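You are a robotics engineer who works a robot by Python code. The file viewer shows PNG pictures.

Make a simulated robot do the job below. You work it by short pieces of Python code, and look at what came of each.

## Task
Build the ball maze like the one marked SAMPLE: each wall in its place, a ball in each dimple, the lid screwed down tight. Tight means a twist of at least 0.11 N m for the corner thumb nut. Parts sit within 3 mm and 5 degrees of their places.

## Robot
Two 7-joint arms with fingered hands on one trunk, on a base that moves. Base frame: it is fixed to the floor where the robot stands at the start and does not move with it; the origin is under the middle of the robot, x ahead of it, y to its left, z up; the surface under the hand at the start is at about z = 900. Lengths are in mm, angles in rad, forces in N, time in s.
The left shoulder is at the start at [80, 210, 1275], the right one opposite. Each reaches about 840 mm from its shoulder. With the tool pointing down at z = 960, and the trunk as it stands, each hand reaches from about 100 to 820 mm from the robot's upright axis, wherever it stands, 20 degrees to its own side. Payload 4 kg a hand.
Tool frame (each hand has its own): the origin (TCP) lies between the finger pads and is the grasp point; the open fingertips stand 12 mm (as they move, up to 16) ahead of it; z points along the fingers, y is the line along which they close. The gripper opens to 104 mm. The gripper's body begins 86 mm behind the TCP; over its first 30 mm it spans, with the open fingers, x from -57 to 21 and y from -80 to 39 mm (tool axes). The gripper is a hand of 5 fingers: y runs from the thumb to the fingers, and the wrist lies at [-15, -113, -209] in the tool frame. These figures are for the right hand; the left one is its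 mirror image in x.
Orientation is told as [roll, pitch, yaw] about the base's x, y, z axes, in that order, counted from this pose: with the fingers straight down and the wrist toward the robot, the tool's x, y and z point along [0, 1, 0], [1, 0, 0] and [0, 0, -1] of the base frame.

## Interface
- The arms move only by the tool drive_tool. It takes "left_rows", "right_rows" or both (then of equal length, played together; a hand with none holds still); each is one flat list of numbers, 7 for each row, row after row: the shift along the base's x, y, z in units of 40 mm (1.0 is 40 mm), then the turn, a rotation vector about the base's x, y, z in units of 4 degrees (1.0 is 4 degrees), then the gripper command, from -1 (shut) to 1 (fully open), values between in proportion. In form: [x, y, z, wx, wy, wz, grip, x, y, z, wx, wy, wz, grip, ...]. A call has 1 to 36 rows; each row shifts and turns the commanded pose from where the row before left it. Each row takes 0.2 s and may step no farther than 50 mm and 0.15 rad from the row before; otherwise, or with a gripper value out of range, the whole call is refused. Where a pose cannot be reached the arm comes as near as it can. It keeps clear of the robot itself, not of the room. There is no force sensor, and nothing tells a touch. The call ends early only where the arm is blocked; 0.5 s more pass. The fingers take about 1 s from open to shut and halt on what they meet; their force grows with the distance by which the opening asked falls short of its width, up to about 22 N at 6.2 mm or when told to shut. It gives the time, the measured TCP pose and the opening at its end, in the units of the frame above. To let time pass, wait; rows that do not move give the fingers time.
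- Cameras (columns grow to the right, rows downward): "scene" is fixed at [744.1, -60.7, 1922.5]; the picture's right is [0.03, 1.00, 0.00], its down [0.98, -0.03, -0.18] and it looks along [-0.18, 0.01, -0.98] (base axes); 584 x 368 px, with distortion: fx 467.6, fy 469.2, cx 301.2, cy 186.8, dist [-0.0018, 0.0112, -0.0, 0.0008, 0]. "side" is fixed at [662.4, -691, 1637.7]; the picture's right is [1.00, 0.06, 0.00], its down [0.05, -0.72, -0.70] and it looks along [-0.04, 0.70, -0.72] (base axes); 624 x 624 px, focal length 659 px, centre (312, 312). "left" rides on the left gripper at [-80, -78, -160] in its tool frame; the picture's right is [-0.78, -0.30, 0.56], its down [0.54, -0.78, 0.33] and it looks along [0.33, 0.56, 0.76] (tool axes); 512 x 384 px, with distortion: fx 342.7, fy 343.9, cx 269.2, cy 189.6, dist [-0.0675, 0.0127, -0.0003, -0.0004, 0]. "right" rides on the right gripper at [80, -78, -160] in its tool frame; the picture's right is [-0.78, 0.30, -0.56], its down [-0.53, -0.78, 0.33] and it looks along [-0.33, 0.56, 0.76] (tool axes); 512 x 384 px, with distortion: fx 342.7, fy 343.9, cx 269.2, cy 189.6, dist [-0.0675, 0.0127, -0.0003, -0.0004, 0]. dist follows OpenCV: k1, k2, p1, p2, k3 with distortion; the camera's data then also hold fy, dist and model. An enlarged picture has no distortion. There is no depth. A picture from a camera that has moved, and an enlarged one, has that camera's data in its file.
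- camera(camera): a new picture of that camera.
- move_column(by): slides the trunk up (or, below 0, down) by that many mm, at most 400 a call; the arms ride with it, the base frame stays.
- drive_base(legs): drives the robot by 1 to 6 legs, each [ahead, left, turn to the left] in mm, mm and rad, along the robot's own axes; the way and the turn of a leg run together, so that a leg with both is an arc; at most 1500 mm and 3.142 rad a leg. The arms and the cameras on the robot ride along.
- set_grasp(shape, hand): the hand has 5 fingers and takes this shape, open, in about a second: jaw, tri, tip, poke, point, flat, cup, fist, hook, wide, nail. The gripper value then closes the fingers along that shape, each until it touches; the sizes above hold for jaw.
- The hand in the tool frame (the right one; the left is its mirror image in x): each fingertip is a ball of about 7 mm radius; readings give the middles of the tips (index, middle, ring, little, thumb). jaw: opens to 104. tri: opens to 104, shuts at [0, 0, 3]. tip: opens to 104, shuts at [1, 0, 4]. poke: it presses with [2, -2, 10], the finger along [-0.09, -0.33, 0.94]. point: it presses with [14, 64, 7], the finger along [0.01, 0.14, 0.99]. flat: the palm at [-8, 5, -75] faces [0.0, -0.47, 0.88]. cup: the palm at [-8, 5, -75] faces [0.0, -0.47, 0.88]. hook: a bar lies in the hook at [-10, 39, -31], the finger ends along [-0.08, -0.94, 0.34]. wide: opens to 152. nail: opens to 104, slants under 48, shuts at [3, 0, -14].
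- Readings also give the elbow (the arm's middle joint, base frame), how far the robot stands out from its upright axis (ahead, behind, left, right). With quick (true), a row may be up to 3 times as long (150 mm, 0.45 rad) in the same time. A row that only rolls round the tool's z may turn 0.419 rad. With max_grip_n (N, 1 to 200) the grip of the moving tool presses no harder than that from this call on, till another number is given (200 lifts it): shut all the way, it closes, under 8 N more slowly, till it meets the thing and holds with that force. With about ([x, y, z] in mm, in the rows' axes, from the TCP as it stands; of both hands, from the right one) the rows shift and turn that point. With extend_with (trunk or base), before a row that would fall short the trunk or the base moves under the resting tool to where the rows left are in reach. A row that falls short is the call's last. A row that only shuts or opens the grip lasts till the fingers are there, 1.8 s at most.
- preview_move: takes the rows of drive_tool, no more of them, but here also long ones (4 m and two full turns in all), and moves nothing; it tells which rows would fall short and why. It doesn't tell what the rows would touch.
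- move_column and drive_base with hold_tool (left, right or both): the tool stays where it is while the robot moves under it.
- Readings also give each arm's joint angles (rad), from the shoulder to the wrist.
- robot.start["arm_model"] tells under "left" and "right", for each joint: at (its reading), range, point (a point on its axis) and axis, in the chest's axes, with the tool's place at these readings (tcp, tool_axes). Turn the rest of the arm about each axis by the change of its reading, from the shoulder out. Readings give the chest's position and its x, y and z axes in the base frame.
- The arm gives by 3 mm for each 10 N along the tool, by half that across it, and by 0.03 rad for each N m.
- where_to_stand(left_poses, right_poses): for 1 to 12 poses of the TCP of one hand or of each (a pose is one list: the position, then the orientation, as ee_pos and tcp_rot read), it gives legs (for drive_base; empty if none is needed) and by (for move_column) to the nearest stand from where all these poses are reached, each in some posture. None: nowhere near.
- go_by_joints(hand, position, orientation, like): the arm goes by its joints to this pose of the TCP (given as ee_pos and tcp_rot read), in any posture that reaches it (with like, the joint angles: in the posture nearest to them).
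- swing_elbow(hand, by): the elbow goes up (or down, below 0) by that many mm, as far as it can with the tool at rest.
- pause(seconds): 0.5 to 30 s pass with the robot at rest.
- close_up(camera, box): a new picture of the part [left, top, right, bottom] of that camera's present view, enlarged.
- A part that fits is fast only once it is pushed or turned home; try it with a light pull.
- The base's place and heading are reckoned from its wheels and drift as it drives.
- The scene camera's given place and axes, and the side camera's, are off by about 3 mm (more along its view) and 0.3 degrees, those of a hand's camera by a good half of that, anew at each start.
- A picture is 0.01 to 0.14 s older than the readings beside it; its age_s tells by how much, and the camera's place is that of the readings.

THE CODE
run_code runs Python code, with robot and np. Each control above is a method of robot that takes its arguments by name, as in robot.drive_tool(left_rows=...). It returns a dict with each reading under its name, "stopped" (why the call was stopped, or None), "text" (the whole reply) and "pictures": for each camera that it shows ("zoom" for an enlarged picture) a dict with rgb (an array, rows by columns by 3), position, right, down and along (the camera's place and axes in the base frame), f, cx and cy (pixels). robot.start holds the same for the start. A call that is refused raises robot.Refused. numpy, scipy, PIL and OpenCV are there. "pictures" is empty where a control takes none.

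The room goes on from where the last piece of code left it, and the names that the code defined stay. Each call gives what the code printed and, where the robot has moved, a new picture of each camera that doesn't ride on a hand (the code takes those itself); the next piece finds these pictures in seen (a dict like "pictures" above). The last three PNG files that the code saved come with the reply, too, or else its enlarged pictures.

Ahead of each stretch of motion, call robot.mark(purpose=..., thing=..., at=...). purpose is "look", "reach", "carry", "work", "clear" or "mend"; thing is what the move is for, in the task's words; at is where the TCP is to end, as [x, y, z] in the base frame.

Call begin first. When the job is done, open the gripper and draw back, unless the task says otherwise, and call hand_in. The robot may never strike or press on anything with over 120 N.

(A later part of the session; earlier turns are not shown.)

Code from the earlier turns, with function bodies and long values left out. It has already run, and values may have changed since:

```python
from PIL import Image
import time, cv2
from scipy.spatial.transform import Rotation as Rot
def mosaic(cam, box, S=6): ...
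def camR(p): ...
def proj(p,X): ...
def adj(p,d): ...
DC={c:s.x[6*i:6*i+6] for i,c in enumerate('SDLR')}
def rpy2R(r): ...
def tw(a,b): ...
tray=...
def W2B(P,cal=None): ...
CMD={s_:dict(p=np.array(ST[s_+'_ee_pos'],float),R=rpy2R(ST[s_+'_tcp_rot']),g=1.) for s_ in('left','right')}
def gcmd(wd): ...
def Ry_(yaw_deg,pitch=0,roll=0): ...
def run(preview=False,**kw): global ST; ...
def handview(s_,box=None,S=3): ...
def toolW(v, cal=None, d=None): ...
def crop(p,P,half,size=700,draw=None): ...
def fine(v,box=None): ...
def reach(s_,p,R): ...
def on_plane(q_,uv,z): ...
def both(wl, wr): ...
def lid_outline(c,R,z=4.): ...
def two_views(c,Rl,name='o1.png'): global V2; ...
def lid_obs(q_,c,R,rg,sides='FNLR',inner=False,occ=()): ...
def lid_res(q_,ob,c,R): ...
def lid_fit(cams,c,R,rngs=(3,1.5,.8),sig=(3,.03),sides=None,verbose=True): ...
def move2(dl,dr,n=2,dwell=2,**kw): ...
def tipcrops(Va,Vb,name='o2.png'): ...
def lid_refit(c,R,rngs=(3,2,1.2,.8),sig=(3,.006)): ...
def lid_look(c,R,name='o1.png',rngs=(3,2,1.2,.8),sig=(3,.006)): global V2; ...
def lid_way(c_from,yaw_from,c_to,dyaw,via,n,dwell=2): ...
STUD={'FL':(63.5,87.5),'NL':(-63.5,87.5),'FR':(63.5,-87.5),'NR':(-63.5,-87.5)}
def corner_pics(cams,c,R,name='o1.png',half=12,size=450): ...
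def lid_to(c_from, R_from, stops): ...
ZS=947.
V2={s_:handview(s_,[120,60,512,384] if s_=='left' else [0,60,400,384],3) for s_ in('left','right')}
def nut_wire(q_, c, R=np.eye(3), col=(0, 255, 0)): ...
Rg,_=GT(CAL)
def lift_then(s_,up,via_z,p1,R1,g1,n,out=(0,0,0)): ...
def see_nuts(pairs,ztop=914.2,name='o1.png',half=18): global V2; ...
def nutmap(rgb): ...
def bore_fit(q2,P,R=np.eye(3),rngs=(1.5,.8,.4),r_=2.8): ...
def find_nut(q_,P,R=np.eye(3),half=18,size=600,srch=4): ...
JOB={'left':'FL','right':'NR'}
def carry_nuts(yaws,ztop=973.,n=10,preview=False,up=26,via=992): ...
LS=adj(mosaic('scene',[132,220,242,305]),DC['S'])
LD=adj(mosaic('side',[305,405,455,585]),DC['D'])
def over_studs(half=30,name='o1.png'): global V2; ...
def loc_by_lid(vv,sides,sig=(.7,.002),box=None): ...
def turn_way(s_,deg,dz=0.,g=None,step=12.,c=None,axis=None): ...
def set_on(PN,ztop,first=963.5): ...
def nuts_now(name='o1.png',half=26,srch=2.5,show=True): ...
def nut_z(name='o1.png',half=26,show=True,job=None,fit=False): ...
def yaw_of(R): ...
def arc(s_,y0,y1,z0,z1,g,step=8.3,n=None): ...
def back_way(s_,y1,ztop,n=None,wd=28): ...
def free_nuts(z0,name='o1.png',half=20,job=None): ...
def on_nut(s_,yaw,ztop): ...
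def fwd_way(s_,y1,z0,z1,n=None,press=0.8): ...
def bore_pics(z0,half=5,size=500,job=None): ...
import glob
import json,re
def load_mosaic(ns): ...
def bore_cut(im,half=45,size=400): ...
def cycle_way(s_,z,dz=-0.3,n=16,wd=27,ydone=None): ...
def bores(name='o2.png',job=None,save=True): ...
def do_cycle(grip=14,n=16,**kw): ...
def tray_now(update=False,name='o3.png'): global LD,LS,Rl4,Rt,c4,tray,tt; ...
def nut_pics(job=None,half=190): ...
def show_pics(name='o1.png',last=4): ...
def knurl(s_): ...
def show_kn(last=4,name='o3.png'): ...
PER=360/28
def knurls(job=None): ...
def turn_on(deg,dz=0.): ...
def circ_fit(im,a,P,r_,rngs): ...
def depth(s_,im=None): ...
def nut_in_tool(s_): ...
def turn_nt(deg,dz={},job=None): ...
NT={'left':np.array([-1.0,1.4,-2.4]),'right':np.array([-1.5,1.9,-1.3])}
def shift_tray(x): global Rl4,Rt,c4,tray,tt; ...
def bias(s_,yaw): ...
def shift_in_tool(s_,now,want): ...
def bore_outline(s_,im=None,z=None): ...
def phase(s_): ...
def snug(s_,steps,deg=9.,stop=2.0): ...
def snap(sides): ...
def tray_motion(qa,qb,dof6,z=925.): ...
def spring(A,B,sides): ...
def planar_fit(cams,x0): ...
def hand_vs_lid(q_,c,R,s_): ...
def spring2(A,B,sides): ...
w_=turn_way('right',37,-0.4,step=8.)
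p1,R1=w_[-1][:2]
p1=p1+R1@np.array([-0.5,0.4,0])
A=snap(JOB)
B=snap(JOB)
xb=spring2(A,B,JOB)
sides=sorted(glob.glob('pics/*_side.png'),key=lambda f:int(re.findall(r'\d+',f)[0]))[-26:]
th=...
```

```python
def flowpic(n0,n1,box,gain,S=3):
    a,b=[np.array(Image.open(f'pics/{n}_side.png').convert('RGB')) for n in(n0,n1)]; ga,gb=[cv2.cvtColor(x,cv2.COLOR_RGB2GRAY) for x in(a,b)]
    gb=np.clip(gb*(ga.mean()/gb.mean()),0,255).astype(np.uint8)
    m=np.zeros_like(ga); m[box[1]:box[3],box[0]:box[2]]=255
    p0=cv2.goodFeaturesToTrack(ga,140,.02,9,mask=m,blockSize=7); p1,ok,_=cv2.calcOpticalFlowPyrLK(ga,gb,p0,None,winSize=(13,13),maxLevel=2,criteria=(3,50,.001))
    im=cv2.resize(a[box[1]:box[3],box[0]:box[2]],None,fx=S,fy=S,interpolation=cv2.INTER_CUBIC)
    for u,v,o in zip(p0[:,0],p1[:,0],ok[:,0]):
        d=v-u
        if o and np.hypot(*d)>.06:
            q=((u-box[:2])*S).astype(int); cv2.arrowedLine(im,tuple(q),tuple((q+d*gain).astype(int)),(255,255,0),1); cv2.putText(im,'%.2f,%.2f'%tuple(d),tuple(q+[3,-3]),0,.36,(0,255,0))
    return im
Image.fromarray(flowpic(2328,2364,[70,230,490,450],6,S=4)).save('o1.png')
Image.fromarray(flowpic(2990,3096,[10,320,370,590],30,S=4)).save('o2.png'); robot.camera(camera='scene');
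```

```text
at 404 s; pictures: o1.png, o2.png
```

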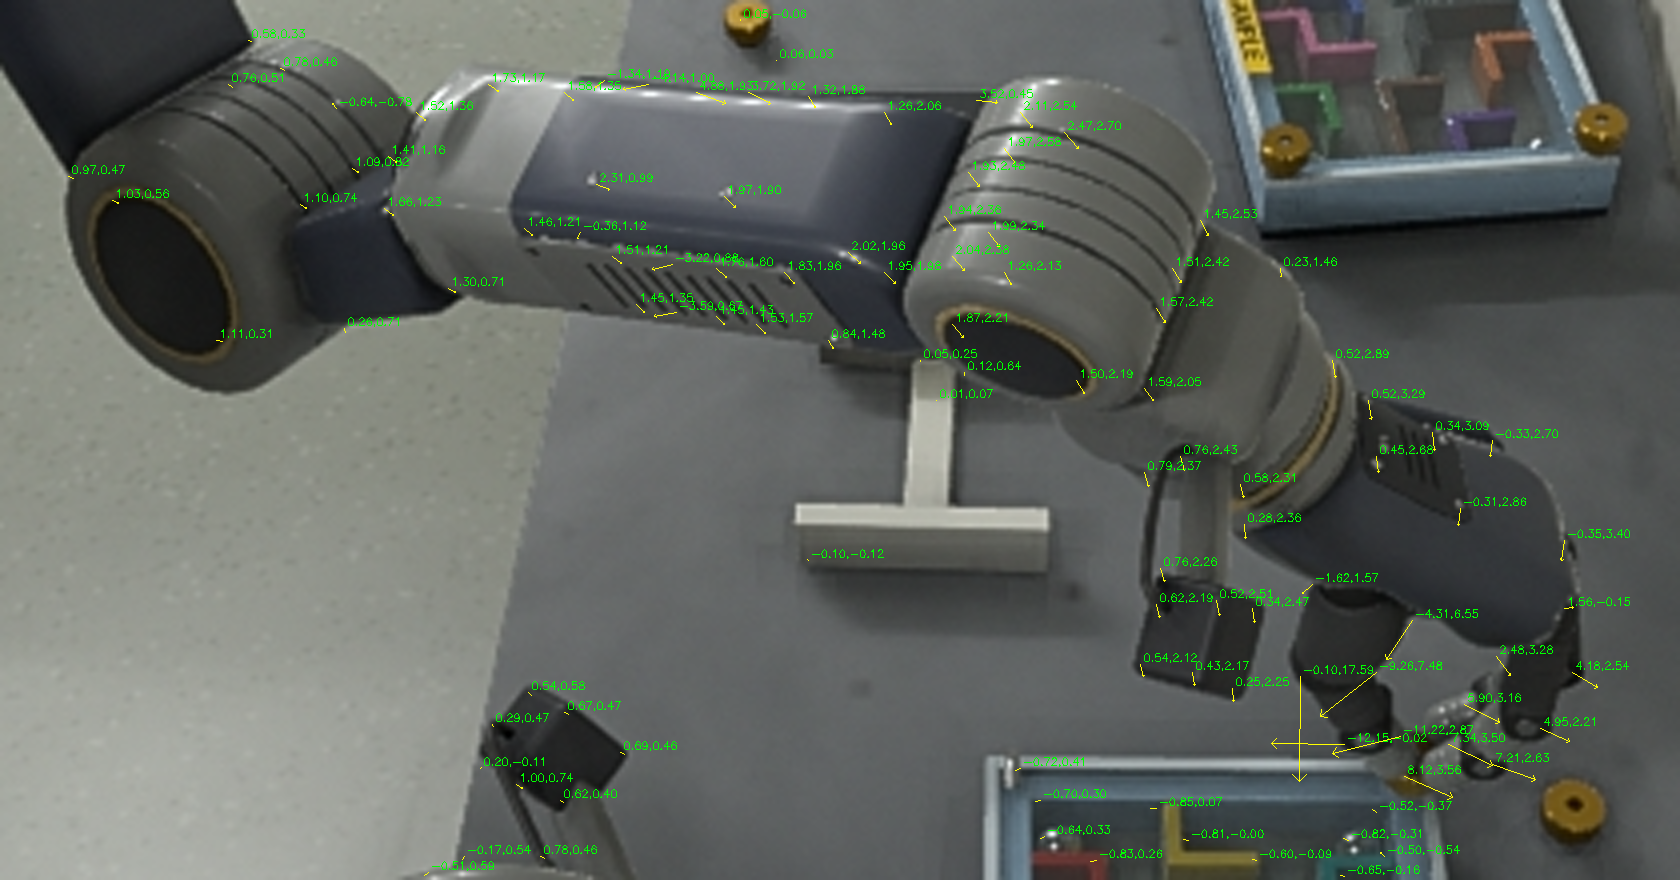

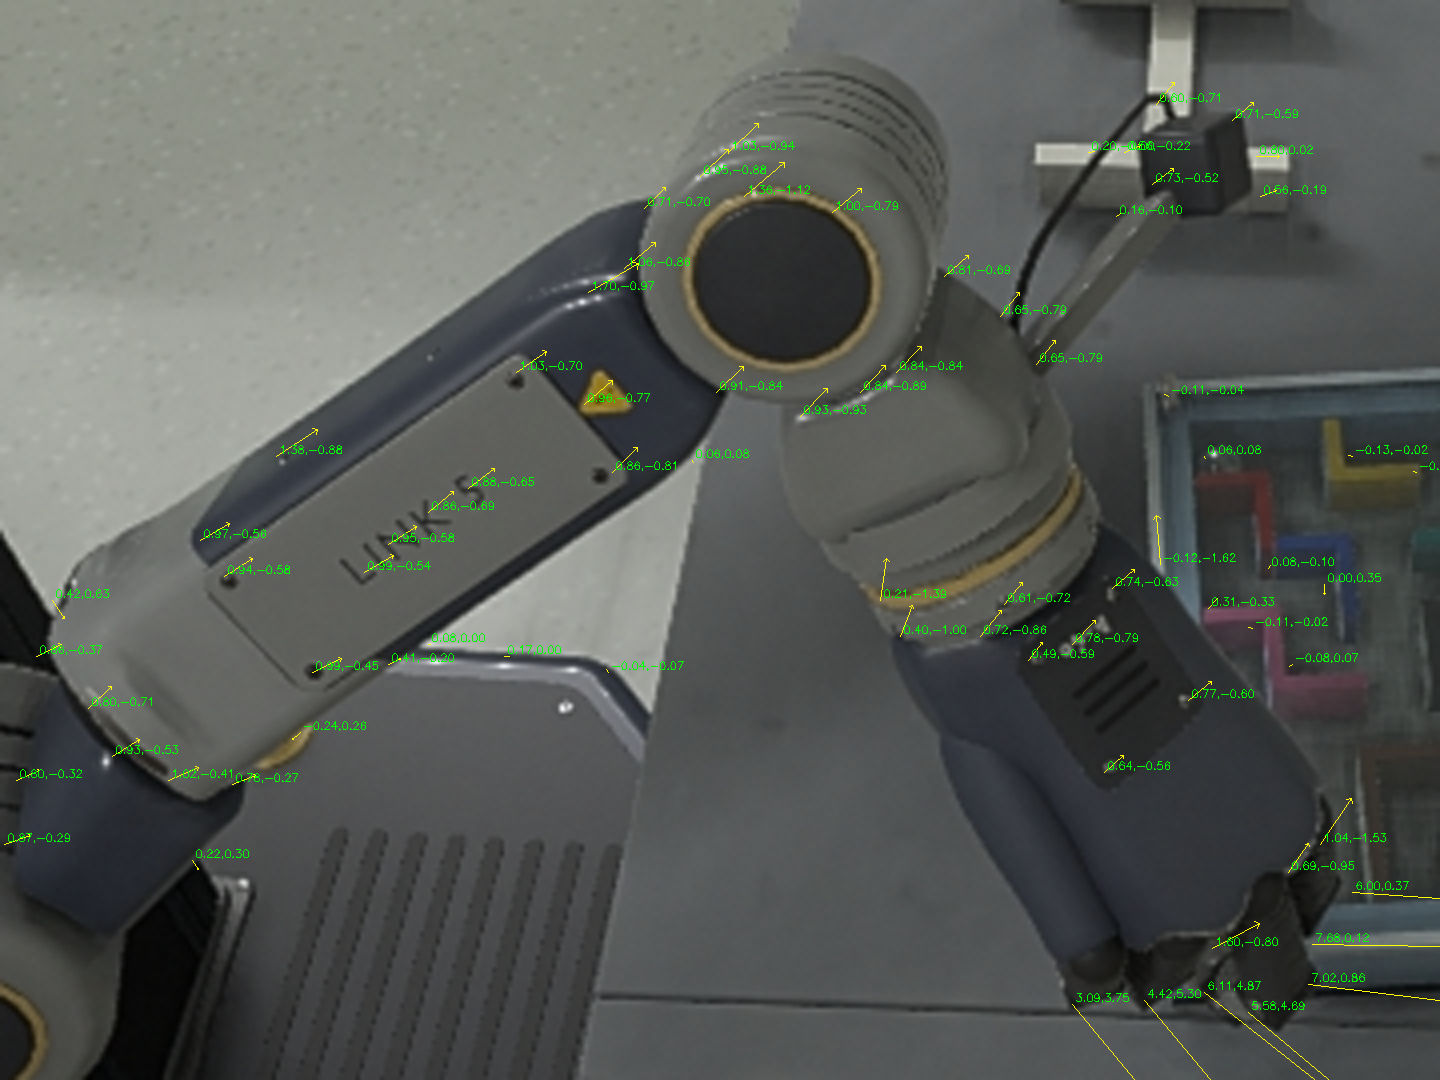

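```python
shift_tray(xb); print({k:tw(*STUD[k]).round(1) for k in STUD},np.degrees(tray[2]))
def lean_R(s_,yaw,beta):
    # beta>0: the wrist leans to the little finger's side
    sg=1 if s_=='right' else -1
    return Ry_(yaw)@Rot.from_rotvec([0,np.radians(beta)*sg,0]).as_matrix()
R=lean_R('right',-29,50); print(R.round(2), R@[-15,-113,-209])
for s_,k in(('right','NR'),('left','FL')):
    for beta in(45,60):
        print(s_,k,beta,[(yw,reach(s_,W2B(np.r_[tw(*STUD[k]),946]),lean_R(s_,yw,beta))) for yw in(40,20,0,-20,-40,-60,-80)])
```

```text
{'FL': array([ 742.4, -189.1]), 'NL': array([ 616.4, -205. ]), 'FR': array([ 764.3, -362.8]), 'NR': array([ 638.3, -378.7])} 7.188276448307336
[[ 0.31  0.87  0.37]
 [ 0.56 -0.48  0.67]
 [ 0.77  0.   -0.64]] [-181.13  -93.68  122.85]
right NR 45 [(40, 'every row is in reach'), (20, 'every row is in reach'), (0, 'every row is in reach'), (-20, 'every row is in reach'), (-40, 'every row is in reach'), (-60, 'every row is in reach'), (-80, 'every row is in reach')]
right NR 60 [(40, 'every row is in reach'), (20, 'every row is in reach'), (0, 'every row is in reach'), (-20, 'every row is in reach'), (-40, 'every row is in reach'), (-60, 'every row is in reach'), (-80, 'every row is in reach')]
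left FL 45 [(40, 'every row is in reach'), (20, 'every row is in reach'), (0, 'every row is in reach'), (-20, 'every row is in reach'), (-40, 'every row is in reach'), (-60, 'left hand would fall short: row 5, 6 (row 5: joint 4 at its end (1 is at the shoulder); short by 1.0 mm and 0.122 rad; the last pose is in reach with the trunk moved by -150.0 mm; with extend_with the robot looks for a place from which the rows are in reach)'), (-80, 'left hand would fall short: row 3, 4, 5, 6 (row 3: joint 4 at its end (1 is at the shoulder); short by 1.0 mm and 0.052 rad; no clear posture reaches the last pose from here; it does with the base 200.0 mm ahead and 0.0 to the left; with extend_with the robot looks for a place from which the rows are in reach)')]
left FL 60 [(40, 'every row is in reach'), (20, 'every row is in reach'), (0, 'every row is in reach'), (-20, 'every row is in reach'), (-40, 'every row is in reach'), (-60, 'left hand would fall short: row 4, 5, 6 (row 4: joint 4 at its end (1 is at the shoulder); short by 2.0 mm and 0.227 rad; no clear posture reaches the last pose from here; it does with the base 100.0 mm ahead and 0.0 to the left and the trunk moved by -150.0; it does with the tool turned by [0.017, -0.419, 0.314] rad about the base axes; with extend_with the robot looks for a place from which the rows are in reach)'), (-80, 'left hand would fall short: row 3, 4, 5, 6 (row 3: joint 4 at its end (1 is at the shoulder); short by 1.0 mm and 0.175 rad; no clear posture reaches the last pose from here; it does with the base 200.0 mm ahead and 0.0 to the left; with extend_with the robot looks for a place from which the rows are in reach)')]
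at 404 s; pictures: scene, side
```

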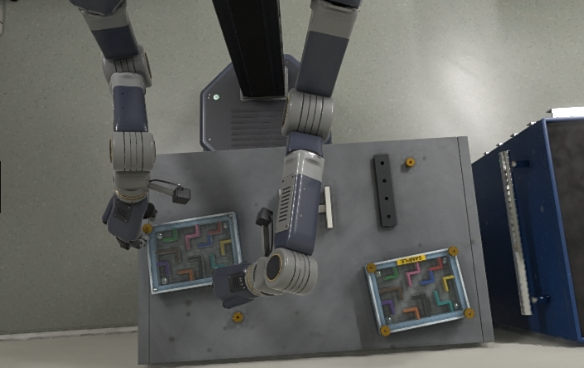

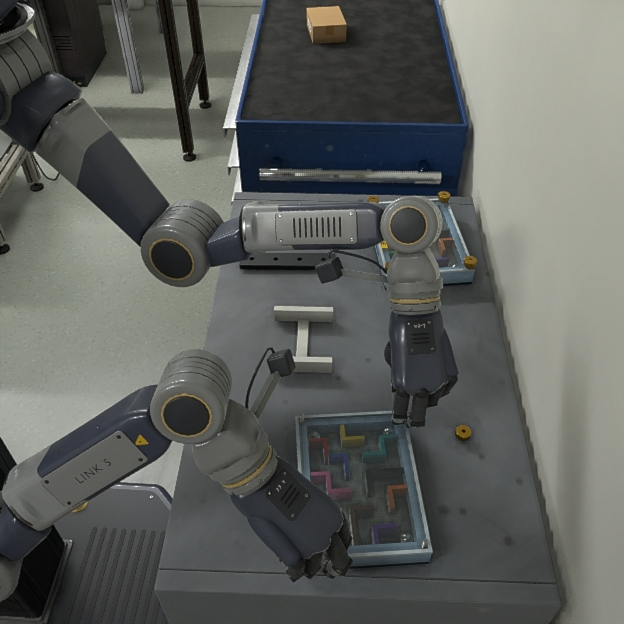

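```python
MID={'right':np.array([0.6,0,3.2]),'left':np.array([-0.6,0,3.2])}
def lean_pose(s_,k,yaw,beta,dz=0.,back=0.,b=None):
    R=Rg.T@lean_R(s_,yaw,beta); return W2B(np.r_[tw(*STUD[k]),943.8+dz])-R@(MID[s_]+[0,0,back])-(np.zeros(3) if b is None else b),R
pa,Ra_=lean_pose('right','NR',-16,22,dz=27); c=CMD['right']
robot.mark(purpose='reach',thing='thumb nut',at=[round(float(x),1) for x in lean_pose('right','NR',0,50)[0]])
run(right=[(c['p']+[0,0,10],c['R'],gcmd(34),1),(pa,Ra_,gcmd(60),4)])
ST=robot.set_grasp(shape='tip',hand='right'); CMD['right']['g']=1.; print(ST['right_fingertips'],ST['right_ee_pos'])
pb,Rb_=lean_pose('right','NR',-4,44,dz=14,back=4); pc,Rc_=lean_pose('right','NR',0,50,dz=3,back=1)
run(right=[(pb,Rb_,gcmd(44),4),(pc,Rc_,gcmd(36),3),(pc,Rc_,gcmd(36),1)]); print(ST['right_fingertips'])
V2['right']=vv=handview('right',[0,0,512,384],3); Image.fromarray(cv2.resize((255*(vv['p']['rgb']/255.)**.7).astype(np.uint8),(1200,900))).save('o2.png')
```

```text
right t 405.3 pos [ 634.2 -381.4  974.5] rot [ 22.4    0.   -16.04] err [-1.71 -0.94  0.07] [ 0.34 -0.15 -0.05] w 58.3 tips [9.2, 37.0, 3.8] [-1.0, -37.1, 2.3] elbow [259.6, -411.3, 976.1] q [ 0.55  0.21 -0.38  1.98  0.3  -1.46  0.34] chest [152.4, -173.0, 1276.0]  
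[[0.6, 53.2, 4.1], [-9.9, -3.9, -42.1], [-25.2, -7.2, -54.2], [-36.1, -8.1, -62.0], [0.6, -58.7, 2.0]] [635.4, -381.7, 975.3]
right t 408.5 pos [ 635.2 -382.9  950.7] rot [50.48  0.17 -0.11] err [-1.18 -0.54  0.77] [ 0.43  0.13 -0.12] w 33.1 tips [0.7, 24.4, 3.6] [0.2, -25.6, 3.0] elbow [268.1, -419.4, 979.8] q [ 0.7   0.25 -0.21  1.58  1.03 -1.46 -0.1 ] chest [152.4, -173.1, 1276.1]  
[[0.7, 24.4, 3.6], [-9.3, -3.5, -46.0], [-25.2, -7.2, -54.2], [-36.1, -8.1, -62.0], [0.2, -25.6, 3.0]]
at 409 s; pictures: scene, side, o2.png
```

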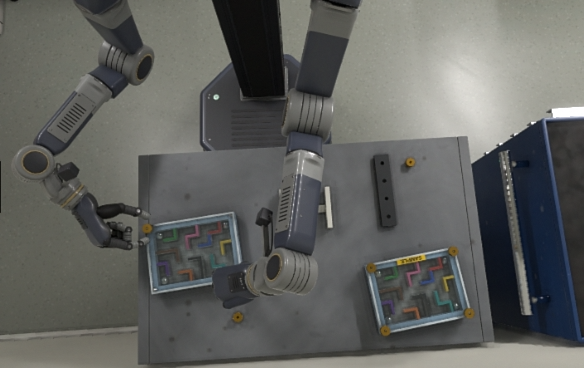

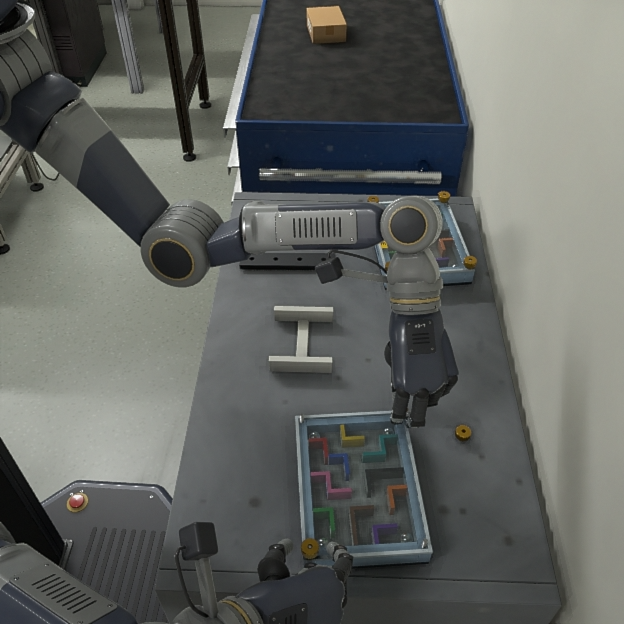

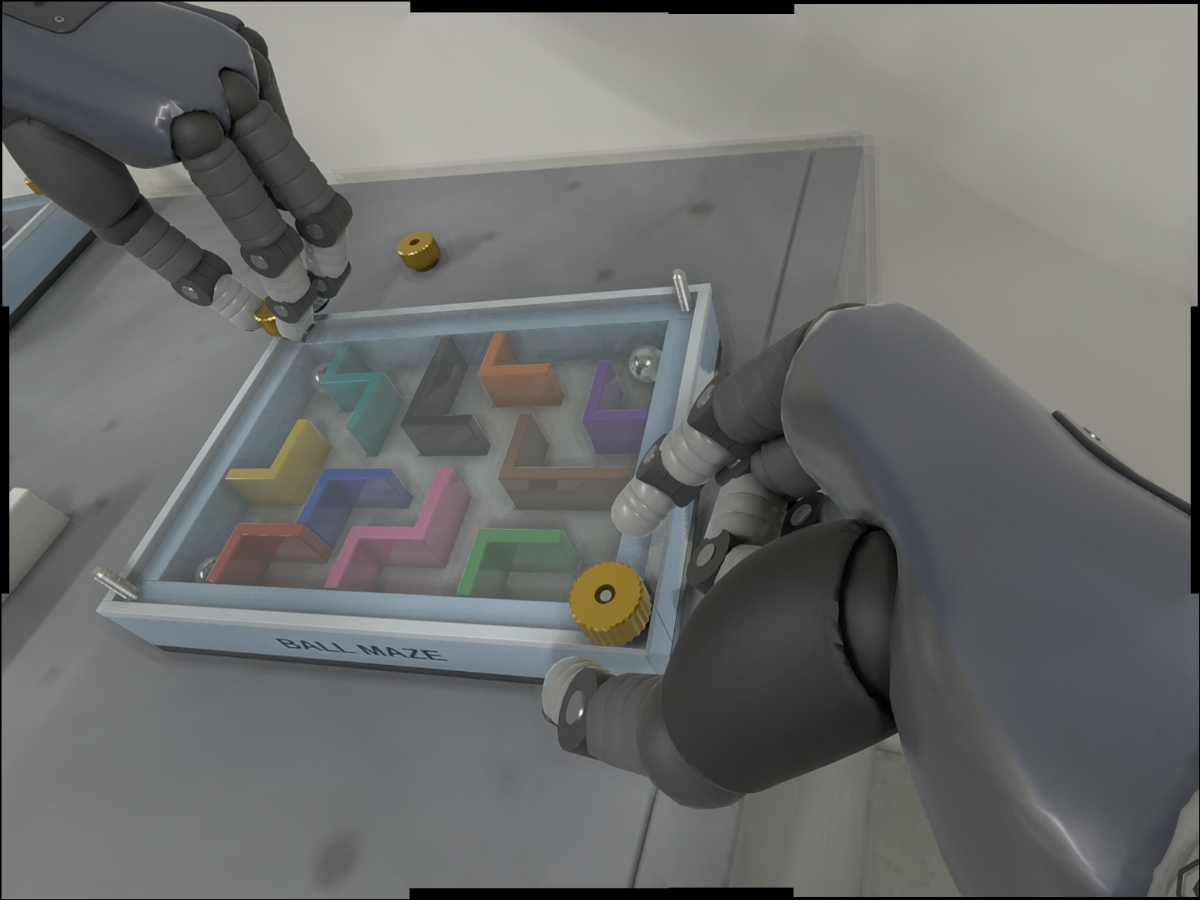

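```python
def locate(s_,k,show=None):
    vv=handview(s_,[0,0,512,384],3); loc_by_lid(vv,'FNLR',sig=(.9,.003)); V2[s_]=vv; Rv,tv=toolW(vv); M=np.r_[tw(*STUD[k]),943.8]
    qf=fine(vv,[205,200,345,320] if s_=='left' else [180,195,320,315]); a=cv2.GaussianBlur(qf['rgb'].astype(np.float32),(0,0),.7); u0=proj(qf,np.r_[M[:2],ZS])[0]
    ratio=(a[...,0]+4)/(a[...,2]+4); yy,xx=np.mgrid[:a.shape[0],:a.shape[1]]; m=((ratio<1.45)&(np.hypot(xx-u0[0],yy-u0[1])<48)).astype(np.uint8); g=a.mean(2); m&=(g>0.72*np.percentile(g[m>0],90)).astype(np.uint8)
    m=cv2.morphologyEx(m,cv2.MORPH_OPEN,cv2.getStructuringElement(cv2.MORPH_ELLIPSE,(15,15))); n,lab,st,ce=cv2.connectedComponentsWithStats(m); u=ce[1+st[1:,4].argmax()]
    Pt,d1=circ_fit(qf,a,on_plane(qf,u,ZS),1.5,(.45,.25)); Pb,d2=circ_fit(qf,a,Pt+[0,0,.9],2.8,(.55,.3)); ut,ub=proj(qf,Pt)[0],proj(qf,Pb)[0]; e=proj(qf,Pb-[0,0,1])[0]-ub; dep=(ut-ub)@e/(e@e)
    ang=np.radians(np.arange(0,360,.5)); rr=np.arange(2.7,2.96,.02); pts=Pb+np.stack([rr[:,None]*np.cos(ang),rr[:,None]*np.sin(ang),0*rr[:,None]*ang],-1); U=proj(qf,pts.reshape(-1,3)).reshape(len(rr),len(ang),2).astype(np.float32)
    prof=cv2.remap(a[...,0],U[...,0],U[...,1],cv2.INTER_CUBIC).mean(0); F=np.fft.rfft(prof-prof.mean()); ph=(np.degrees(-np.angle(F[28]))/28-np.degrees(tray[2]))%PER
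    A_=np.r_[on_plane(qf,ut,ZS)[:2],943.8]; off=A_-(tv+Rv@MID[s_]); yh=Rv[:,1]; xh=np.cross(yh,[0,0,-1]); T=np.array(ST[s_+'_fingertips'])
    print('  %s: nut angle on tray %.2f depth %.3f | nut from pinch middle: across %.2f along %.2f up %.2f | yaw %.1f | tips %s'%(k,ph,dep,off@yh,off@xh,off[2],yaw_of(Rv),T[[0,1,4] if ST[s_+'_shape']=='tri' else [0,4]].tolist()))
    q2=crop(qf,A_+[0,0,3],24,500); LP.append((255*(q2['rgb']/255.)**.6).astype(np.uint8))
    if show: Image.fromarray(np.hstack(LP[-show:])).save('o2.png')
    return dict(ph=ph,dep=dep,off=off,A=A_,Rv=Rv,tv=tv)
LP=[]
L0=locate('right','NR',1); print(L0['off'])
```

```text
right d [-1.8  -1.46  2.4 ] [-0.11 -0.07  0.1 ] {'F': 54, 'N': 57, 'L': 43, 'R': 25} of 183
  NR: nut angle on tray 6.07 depth 0.789 | nut from pinch middle: across 1.03 along 1.53 up -6.72 | yaw -0.0 | tips [[0.7, 24.4, 3.6], [0.2, -25.6, 3.0]]
[ 1.03  1.53 -6.72]
at 409 s; pictures: o2.png
```

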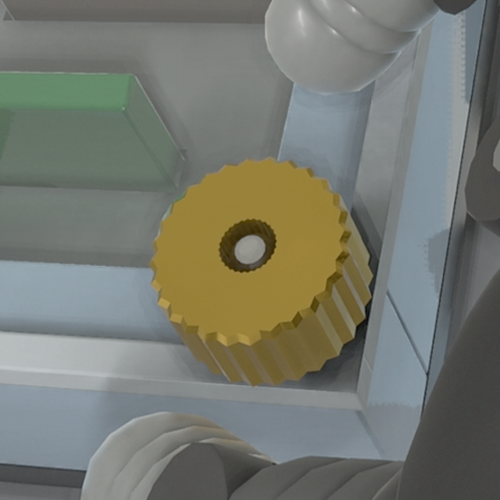

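```python
def ball(q2,P,r_,col):
    u=proj(q2,P)[0]; cv2.circle(q2['rgb'],tuple(np.round(u).astype(int).tolist()),int(round(r_*q2['f']/((P-q2['position'])@camR(q2)[2]))),col,1,cv2.LINE_AA)
def tips_view(s_,k,L,half=40):
    P=np.r_[tw(*STUD[k]),946]; ims=[]; T=np.array(ST[s_+'_fingertips'])[[0,4]]; Rr=rpy2R(ST[s_+'_tcp_rot']); pr=np.array(ST[s_+'_ee_pos']); pr=pr-(W2B(pr)-pr)
    for cam,key in(('side','D'),('scene','S')):
        q0=adj(robot.camera(camera=cam)['pictures'][cam],DC[key]) if False else None
        u=proj(LD if key=='D' else LS,P)[0]; qq=LD if key=='D' else LS; f0=659 if key=='D' else 468; c0=np.array([312,312] if key=='D' else [301,187]); un=(u-[qq['cx'],qq['cy']])/qq['f']*f0+c0
        w_=52 if key=='D' else 30; bx=[int(un[0]-w_),int(un[1]-w_),int(un[0]+w_),int(min(un[1]+w_,623))]
        q2=crop(adj(mosaic(cam,bx),DC[key]),P,half,760); q2['rgb']=(255*(q2['rgb']/255.)**.7).astype(np.uint8)
        for t in T: ball(q2,pr+Rr@t,6.5,(255,0,0)); ball(q2,L['tv']+L['Rv']@t,6.5,(0,255,0))
        nut_wire(q2,np.r_[P[:2],947.9]); ims.append(q2['rgb'])
    Image.fromarray(np.hstack(ims)).save('o1.png')
tips_view('right','NR',L0)
```

```text
at 409 s; pictures: o1.png
```

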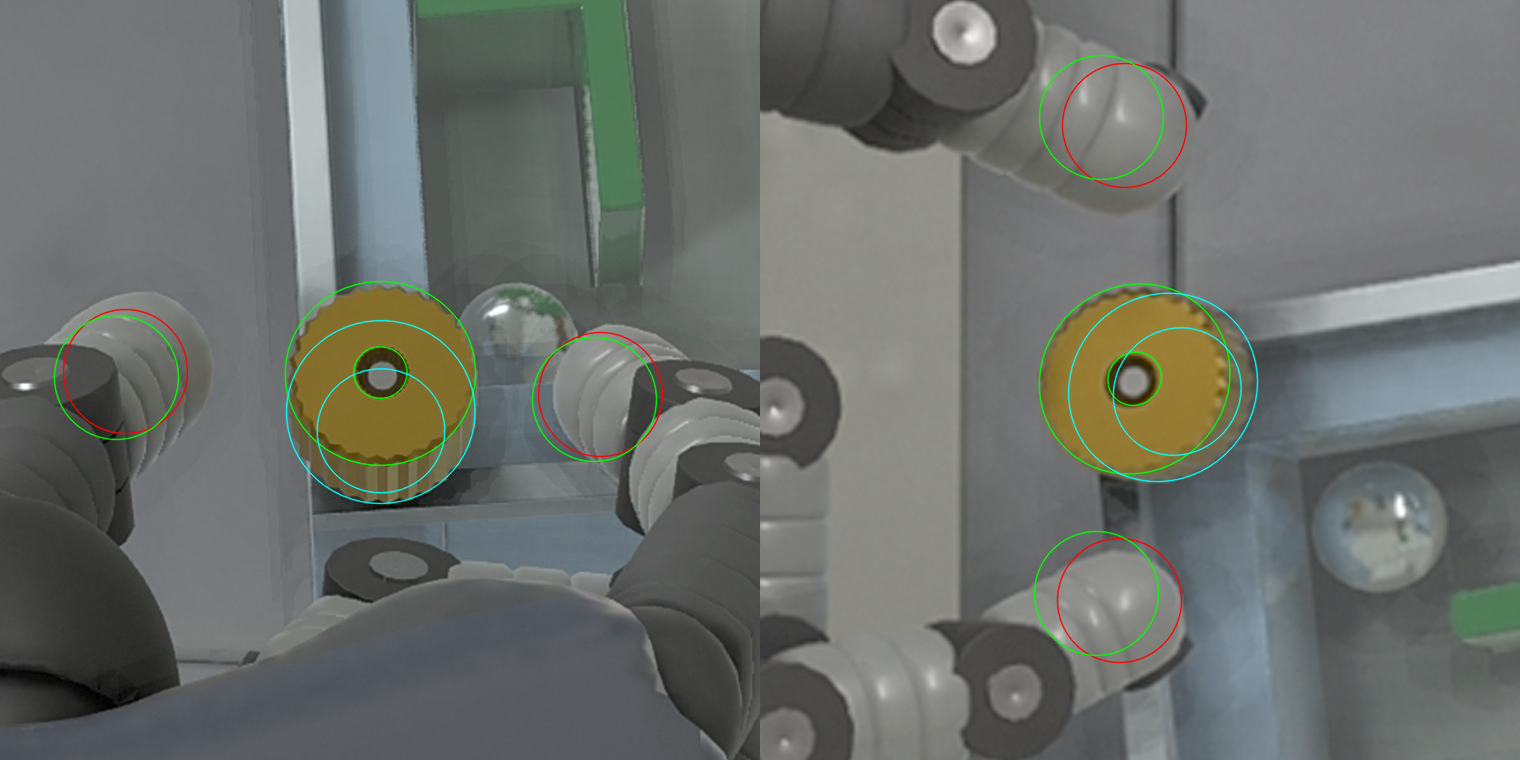

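```python
c=CMD['right']; p1=c['p']+[0.3,0.8,-4.9]
run(right=[(p1,c['R'],gcmd(28),2),(p1+[0,0,.01],c['R'],gcmd(24),1),(p1+[0,0,.01],c['R'],-1,1)],max_grip_n=200)
L1=locate('right','NR',2); tips_view('right','NR',L1)
```

```text
right t 410.7 pos [ 636.4 -382.8  945.5] rot [50.48  0.29 -0.11] err [-0.28 -1.24  0.46] [ 0.43  0.24 -0.12] w 14.8 tips [1.6, 14.0, 3.9] [-0.6, -13.9, 2.4] elbow [264.5, -418.1, 978.4] q [ 0.7   0.24 -0.21  1.57  1.03 -1.45 -0.11] chest [152.4, -173.2, 1276.0]  
right d [-2.47 -1.53  2.65] [-0.17 -0.08  0.06] {'F': 54, 'N': 56, 'L': 43, 'R': 23} of 182
  NR: nut angle on tray 6.15 depth 0.806 | nut from pinch middle: across 1.25 along 0.93 up -1.38 | yaw -0.1 | tips [[1.6, 14.0, 3.9], [-0.6, -13.9, 2.4]]
at 411 s; pictures: scene, side, o2.png, o1.png
```

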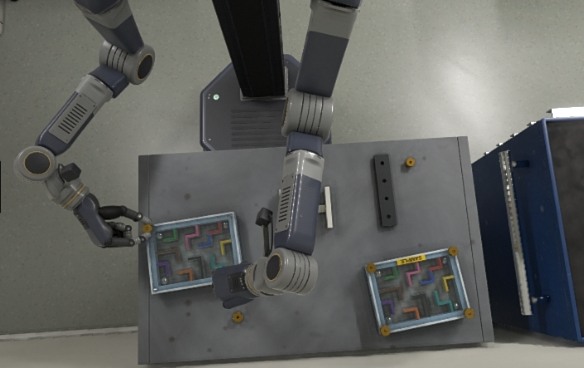

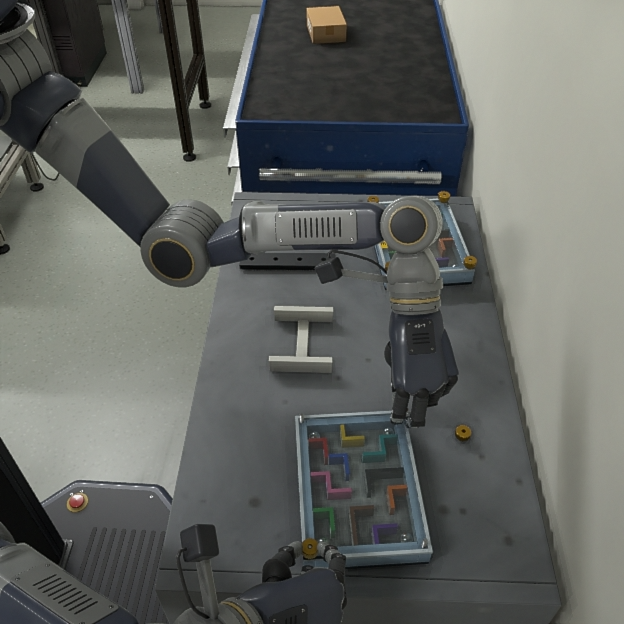

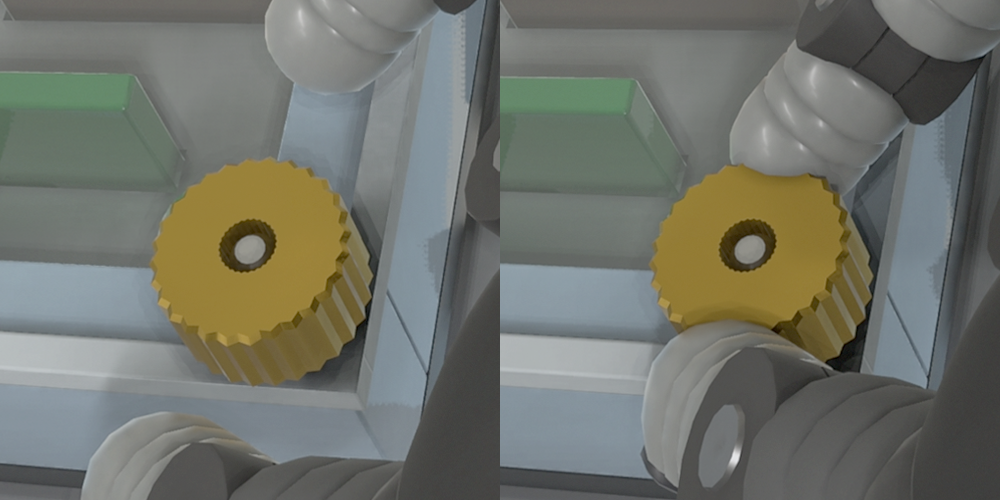

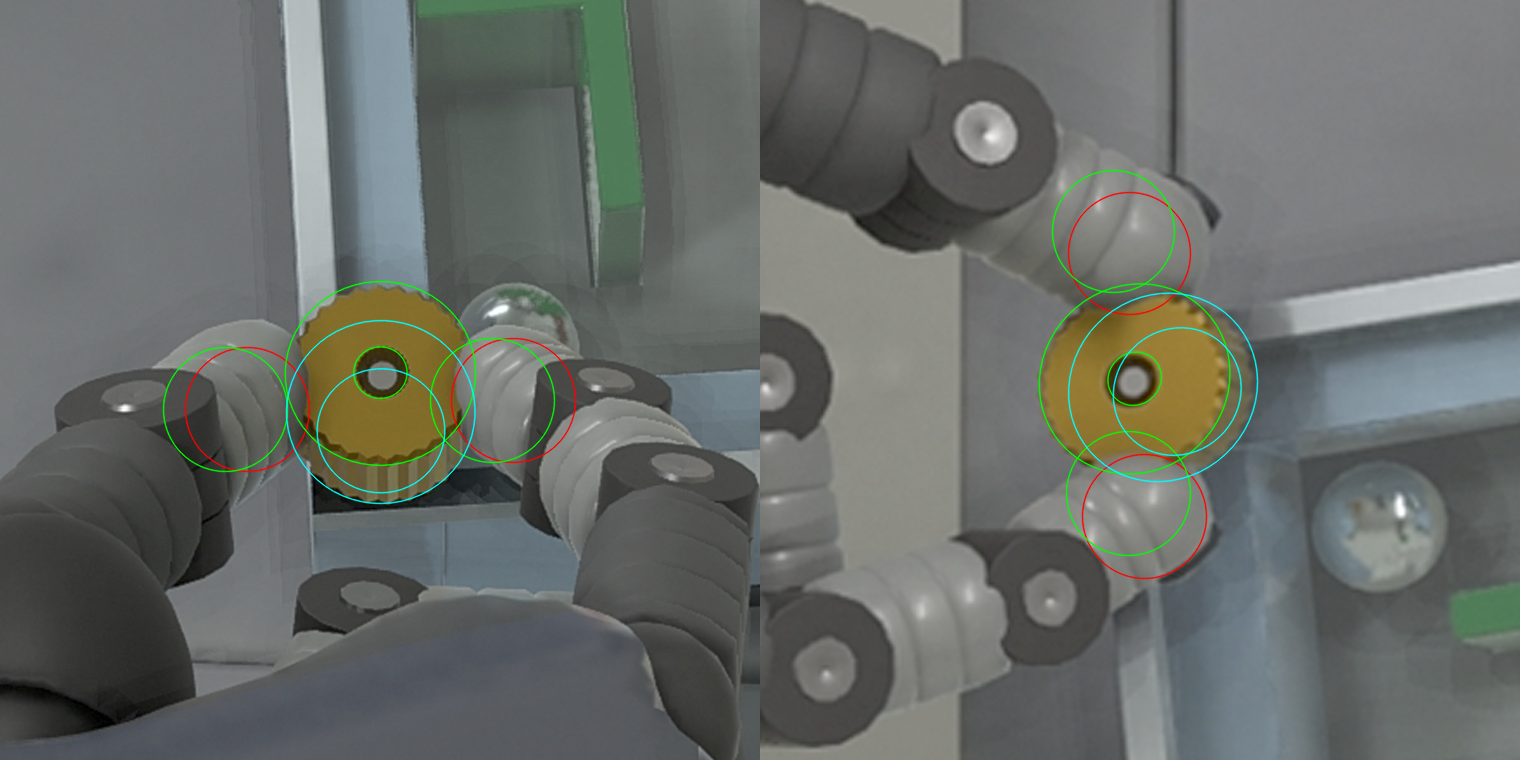

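```python
def lean_turn(s_,k,L,steps,deg=9.,lim=2.6):
    NT[s_]=MID[s_].copy(); tot=0; o0=L['off']
    for i in range(steps):
        run(**{s_:turn_way(s_,-deg,0,step=5.)},max_grip_n=200); L2=locate(s_,k); d=(L['ph']-L2['ph']+1.)%PER-1.; tot+=d; print('     nut turned %.1f of %.1f'%(d,deg)); L=L2
        if np.linalg.norm((L2['off']-o0)[:2])>lim: break
    Image.fromarray(np.hstack(LP[-3:])).save('o2.png'); return L
robot.mark(purpose='work',thing='thumb nut',at=[round(float(x),1) for x in CMD['right']['p']])
L2=lean_turn('right','NR',L1,2); tips_view('right','NR',L2)
```

```text
right t 411.6 pos [ 635.4 -383.2  944.4] rot [50.42  0.29 -8.65] err [-0.83 -1.68 -0.64] [0.41 0.18 0.34] w 14.2 tips [1.6, 14.0, 3.9] [-1.5, -12.2, 1.8] elbow [242.3, -396.9, 977.5] q [ 0.69  0.14 -0.2   1.69  0.96 -1.35 -0.02] chest [152.0, -172.4, 1275.4]  
right d [-2.43 -0.43  3.15] [-0.09 -0.27  0.01] {'F': 53, 'N': 56, 'L': 40, 'R': 29} of 185
  NR: nut angle on tray 5.57 depth 0.813 | nut from pinch middle: across 1.75 along 0.72 up -1.76 | yaw -8.6 | tips [[1.6, 14.0, 3.9], [-1.5, -12.2, 1.8]]
     nut turned 0.6 of 9.0
right t 412.4 pos [ 634.6 -386.   945.9] rot [ 49.96   0.17 -17.88] err [-1.2  -4.58  0.86] [-0.03  0.13  0.12] w 13.8 tips [1.6, 12.5, 3.6] [-1.5, -12.2, 1.8] elbow [217.4, -378.9, 975.5] q [ 0.68  0.04 -0.2   1.79  0.85 -1.22  0.1 ] chest [151.6, -172.8, 1275.3]  
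right d [-1.88  0.25  1.8 ] [-0.04 -0.47 -0.06] {'F': 53, 'N': 54, 'L': 21, 'R': 31} of 181
  NR: nut angle on tray 6.13 depth 0.810 | nut from pinch middle: across 0.59 along 2.99 up -1.14 | yaw -17.9 | tips [[1.6, 12.5, 3.6], [-1.5, -12.2, 1.8]]
     nut turned -0.6 of 9.0
at 412 s; pictures: scene, side, o2.png, o1.png
```

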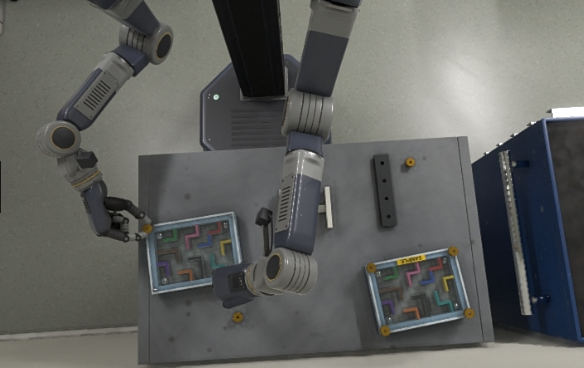

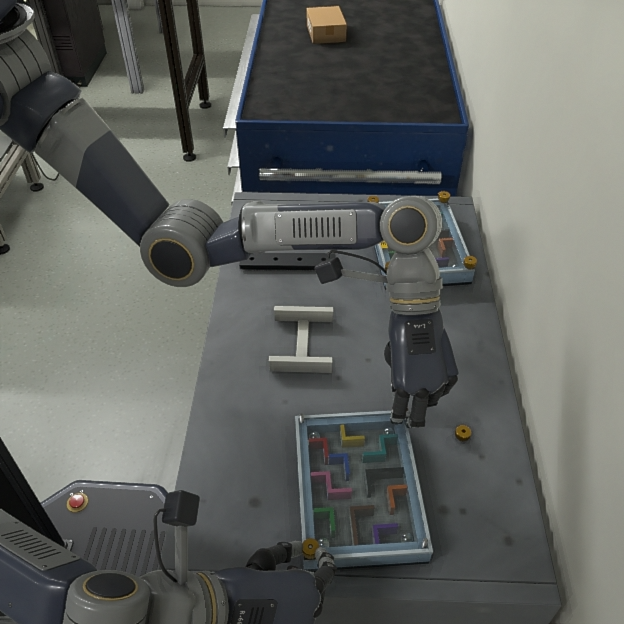

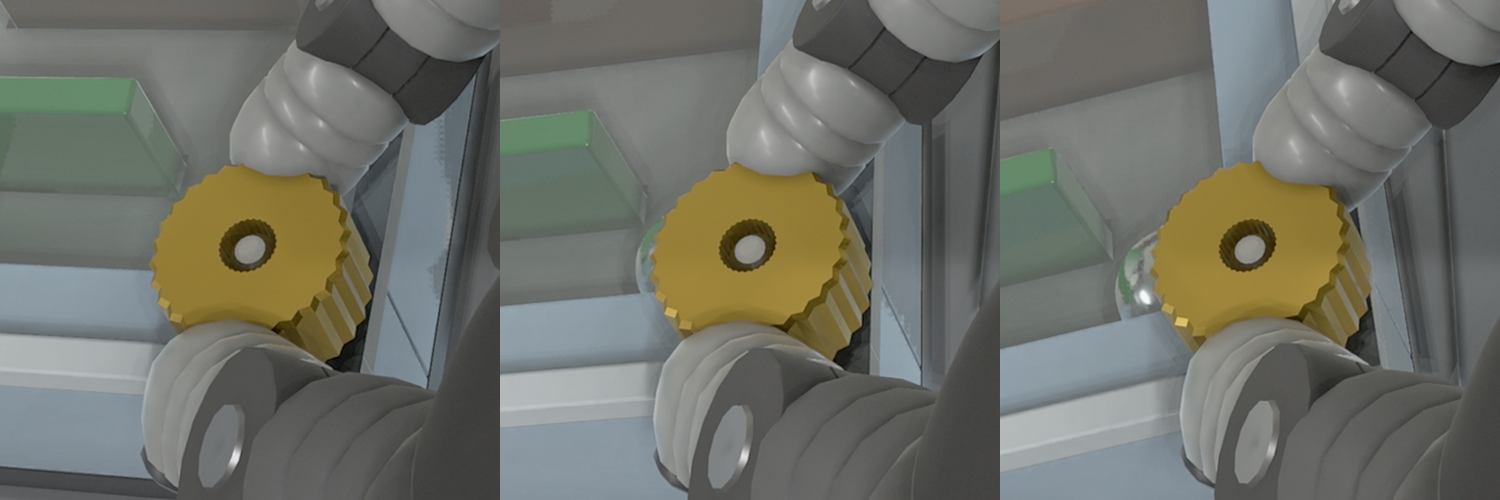

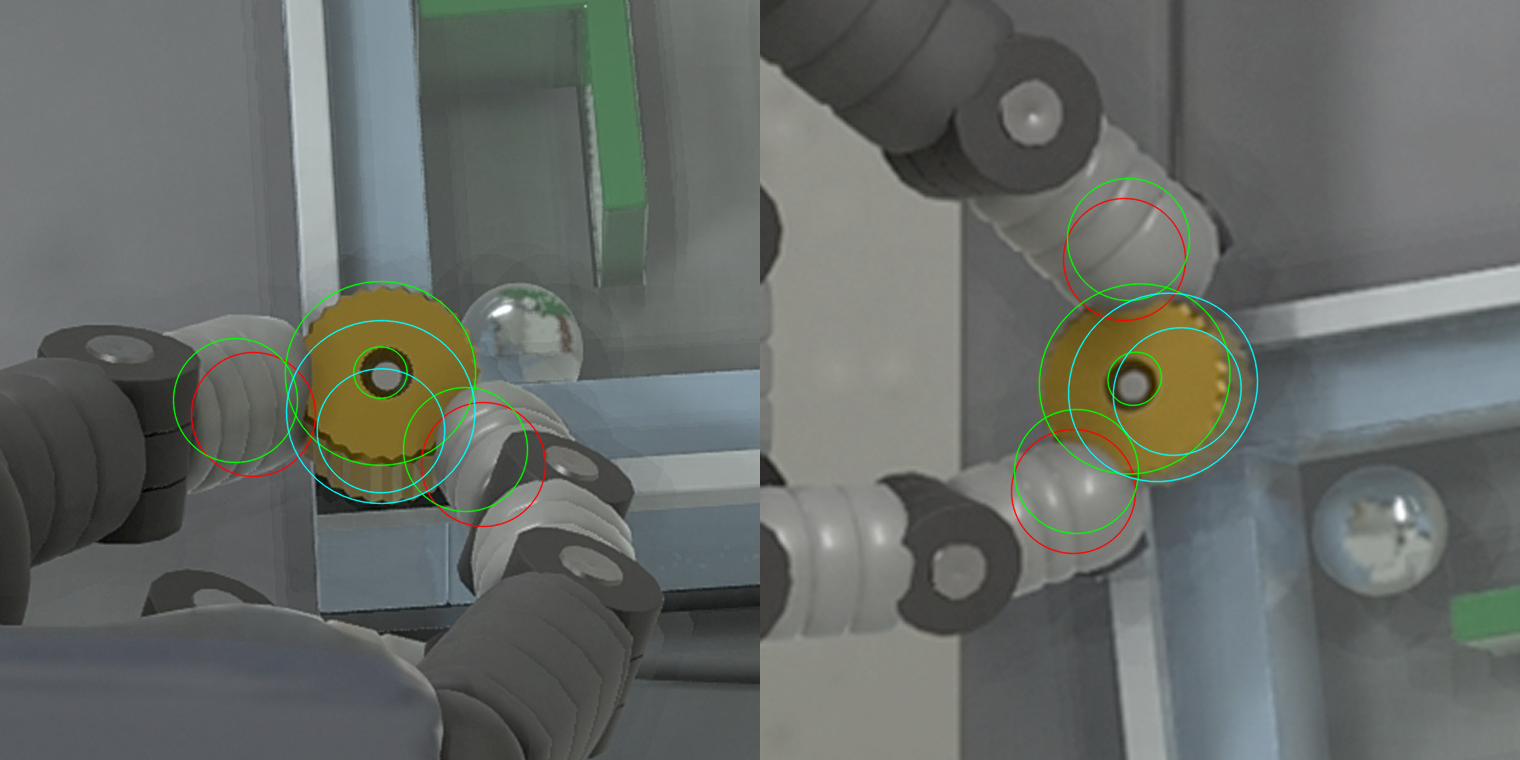

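```python
c=CMD['right']; NT['right']=MID['right'].copy(); xh=lambda R:np.cross(R[:,1],[0,0,-1])
wb=turn_way('right',10,0,g=gcmd(25),step=5.); wb=[(p+xh(R)*1.2*(i+1)/len(wb)+[0,0,-.4],R,g,k) for i,(p,R,g,k) in enumerate(wb)]
c1=dict(p=wb[-1][0],R=wb[-1][1],g=-1); NT['right']=MID['right']-c1['R'].T@(xh(c1['R'])*.4)
wf=turn_way('right',-33.6,0,g=-1,step=8.4,c=c1); wf=[(p+xh(R)*1.5*(i+1)/len(wf),R,g,k) for i,(p,R,g,k) in enumerate(wf)]
way=[(c['p'],c['R'],gcmd(25),1)]+wb+[(c1['p'],c1['R'],-1,1)]+wf+[(wf[-1][0],wf[-1][1],gcmd(30),1)]
run(right=way,max_grip_n=200)
L3=locate('right','NR',3); tips_view('right','NR',L3); phase('left'); nut_in_tool('left');
```

```text
right t 416.8 pos [ 635.7 -379.6  944.5] rot [ 50.19   0.29 -41.6 ] err [-0.47 -0.97 -0.14] [ 0.29  0.05 -0.  ] w 31.5 tips [-0.8, 21.3, 3.7] [-1.2, -22.8, 3.9] elbow [159.5, -344.5, 984.7] q [ 0.6  -0.2  -0.31  1.98  0.38 -0.84  0.6 ] chest [151.9, -172.1, 1275.4]  
right d [-2.46  0.19  1.69] [ 0.19 -0.35  0.11] {'F': 56, 'N': 27, 'R': 42} of 127
  NR: nut angle on tray 5.91 depth 0.797 | nut from pinch middle: across 0.95 along -1.87 up -0.75 | yaw -41.4 | tips [[-0.8, 21.3, 3.7], [-1.2, -22.8, 3.9]]
left: nut at 5.07, hand yaw -80.3, nut in hand 8.25, tips [[-9.7, 11.2], [8.8, 9.8], [0.2, -15.4]] ; left tip depth 0.794 (aside 0.00; dr 0.02 0.05)
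left nut in tool [ 0.12 -0.32 -1.37]
at 417 s; pictures: scene, side, o2.png, o1.png
```

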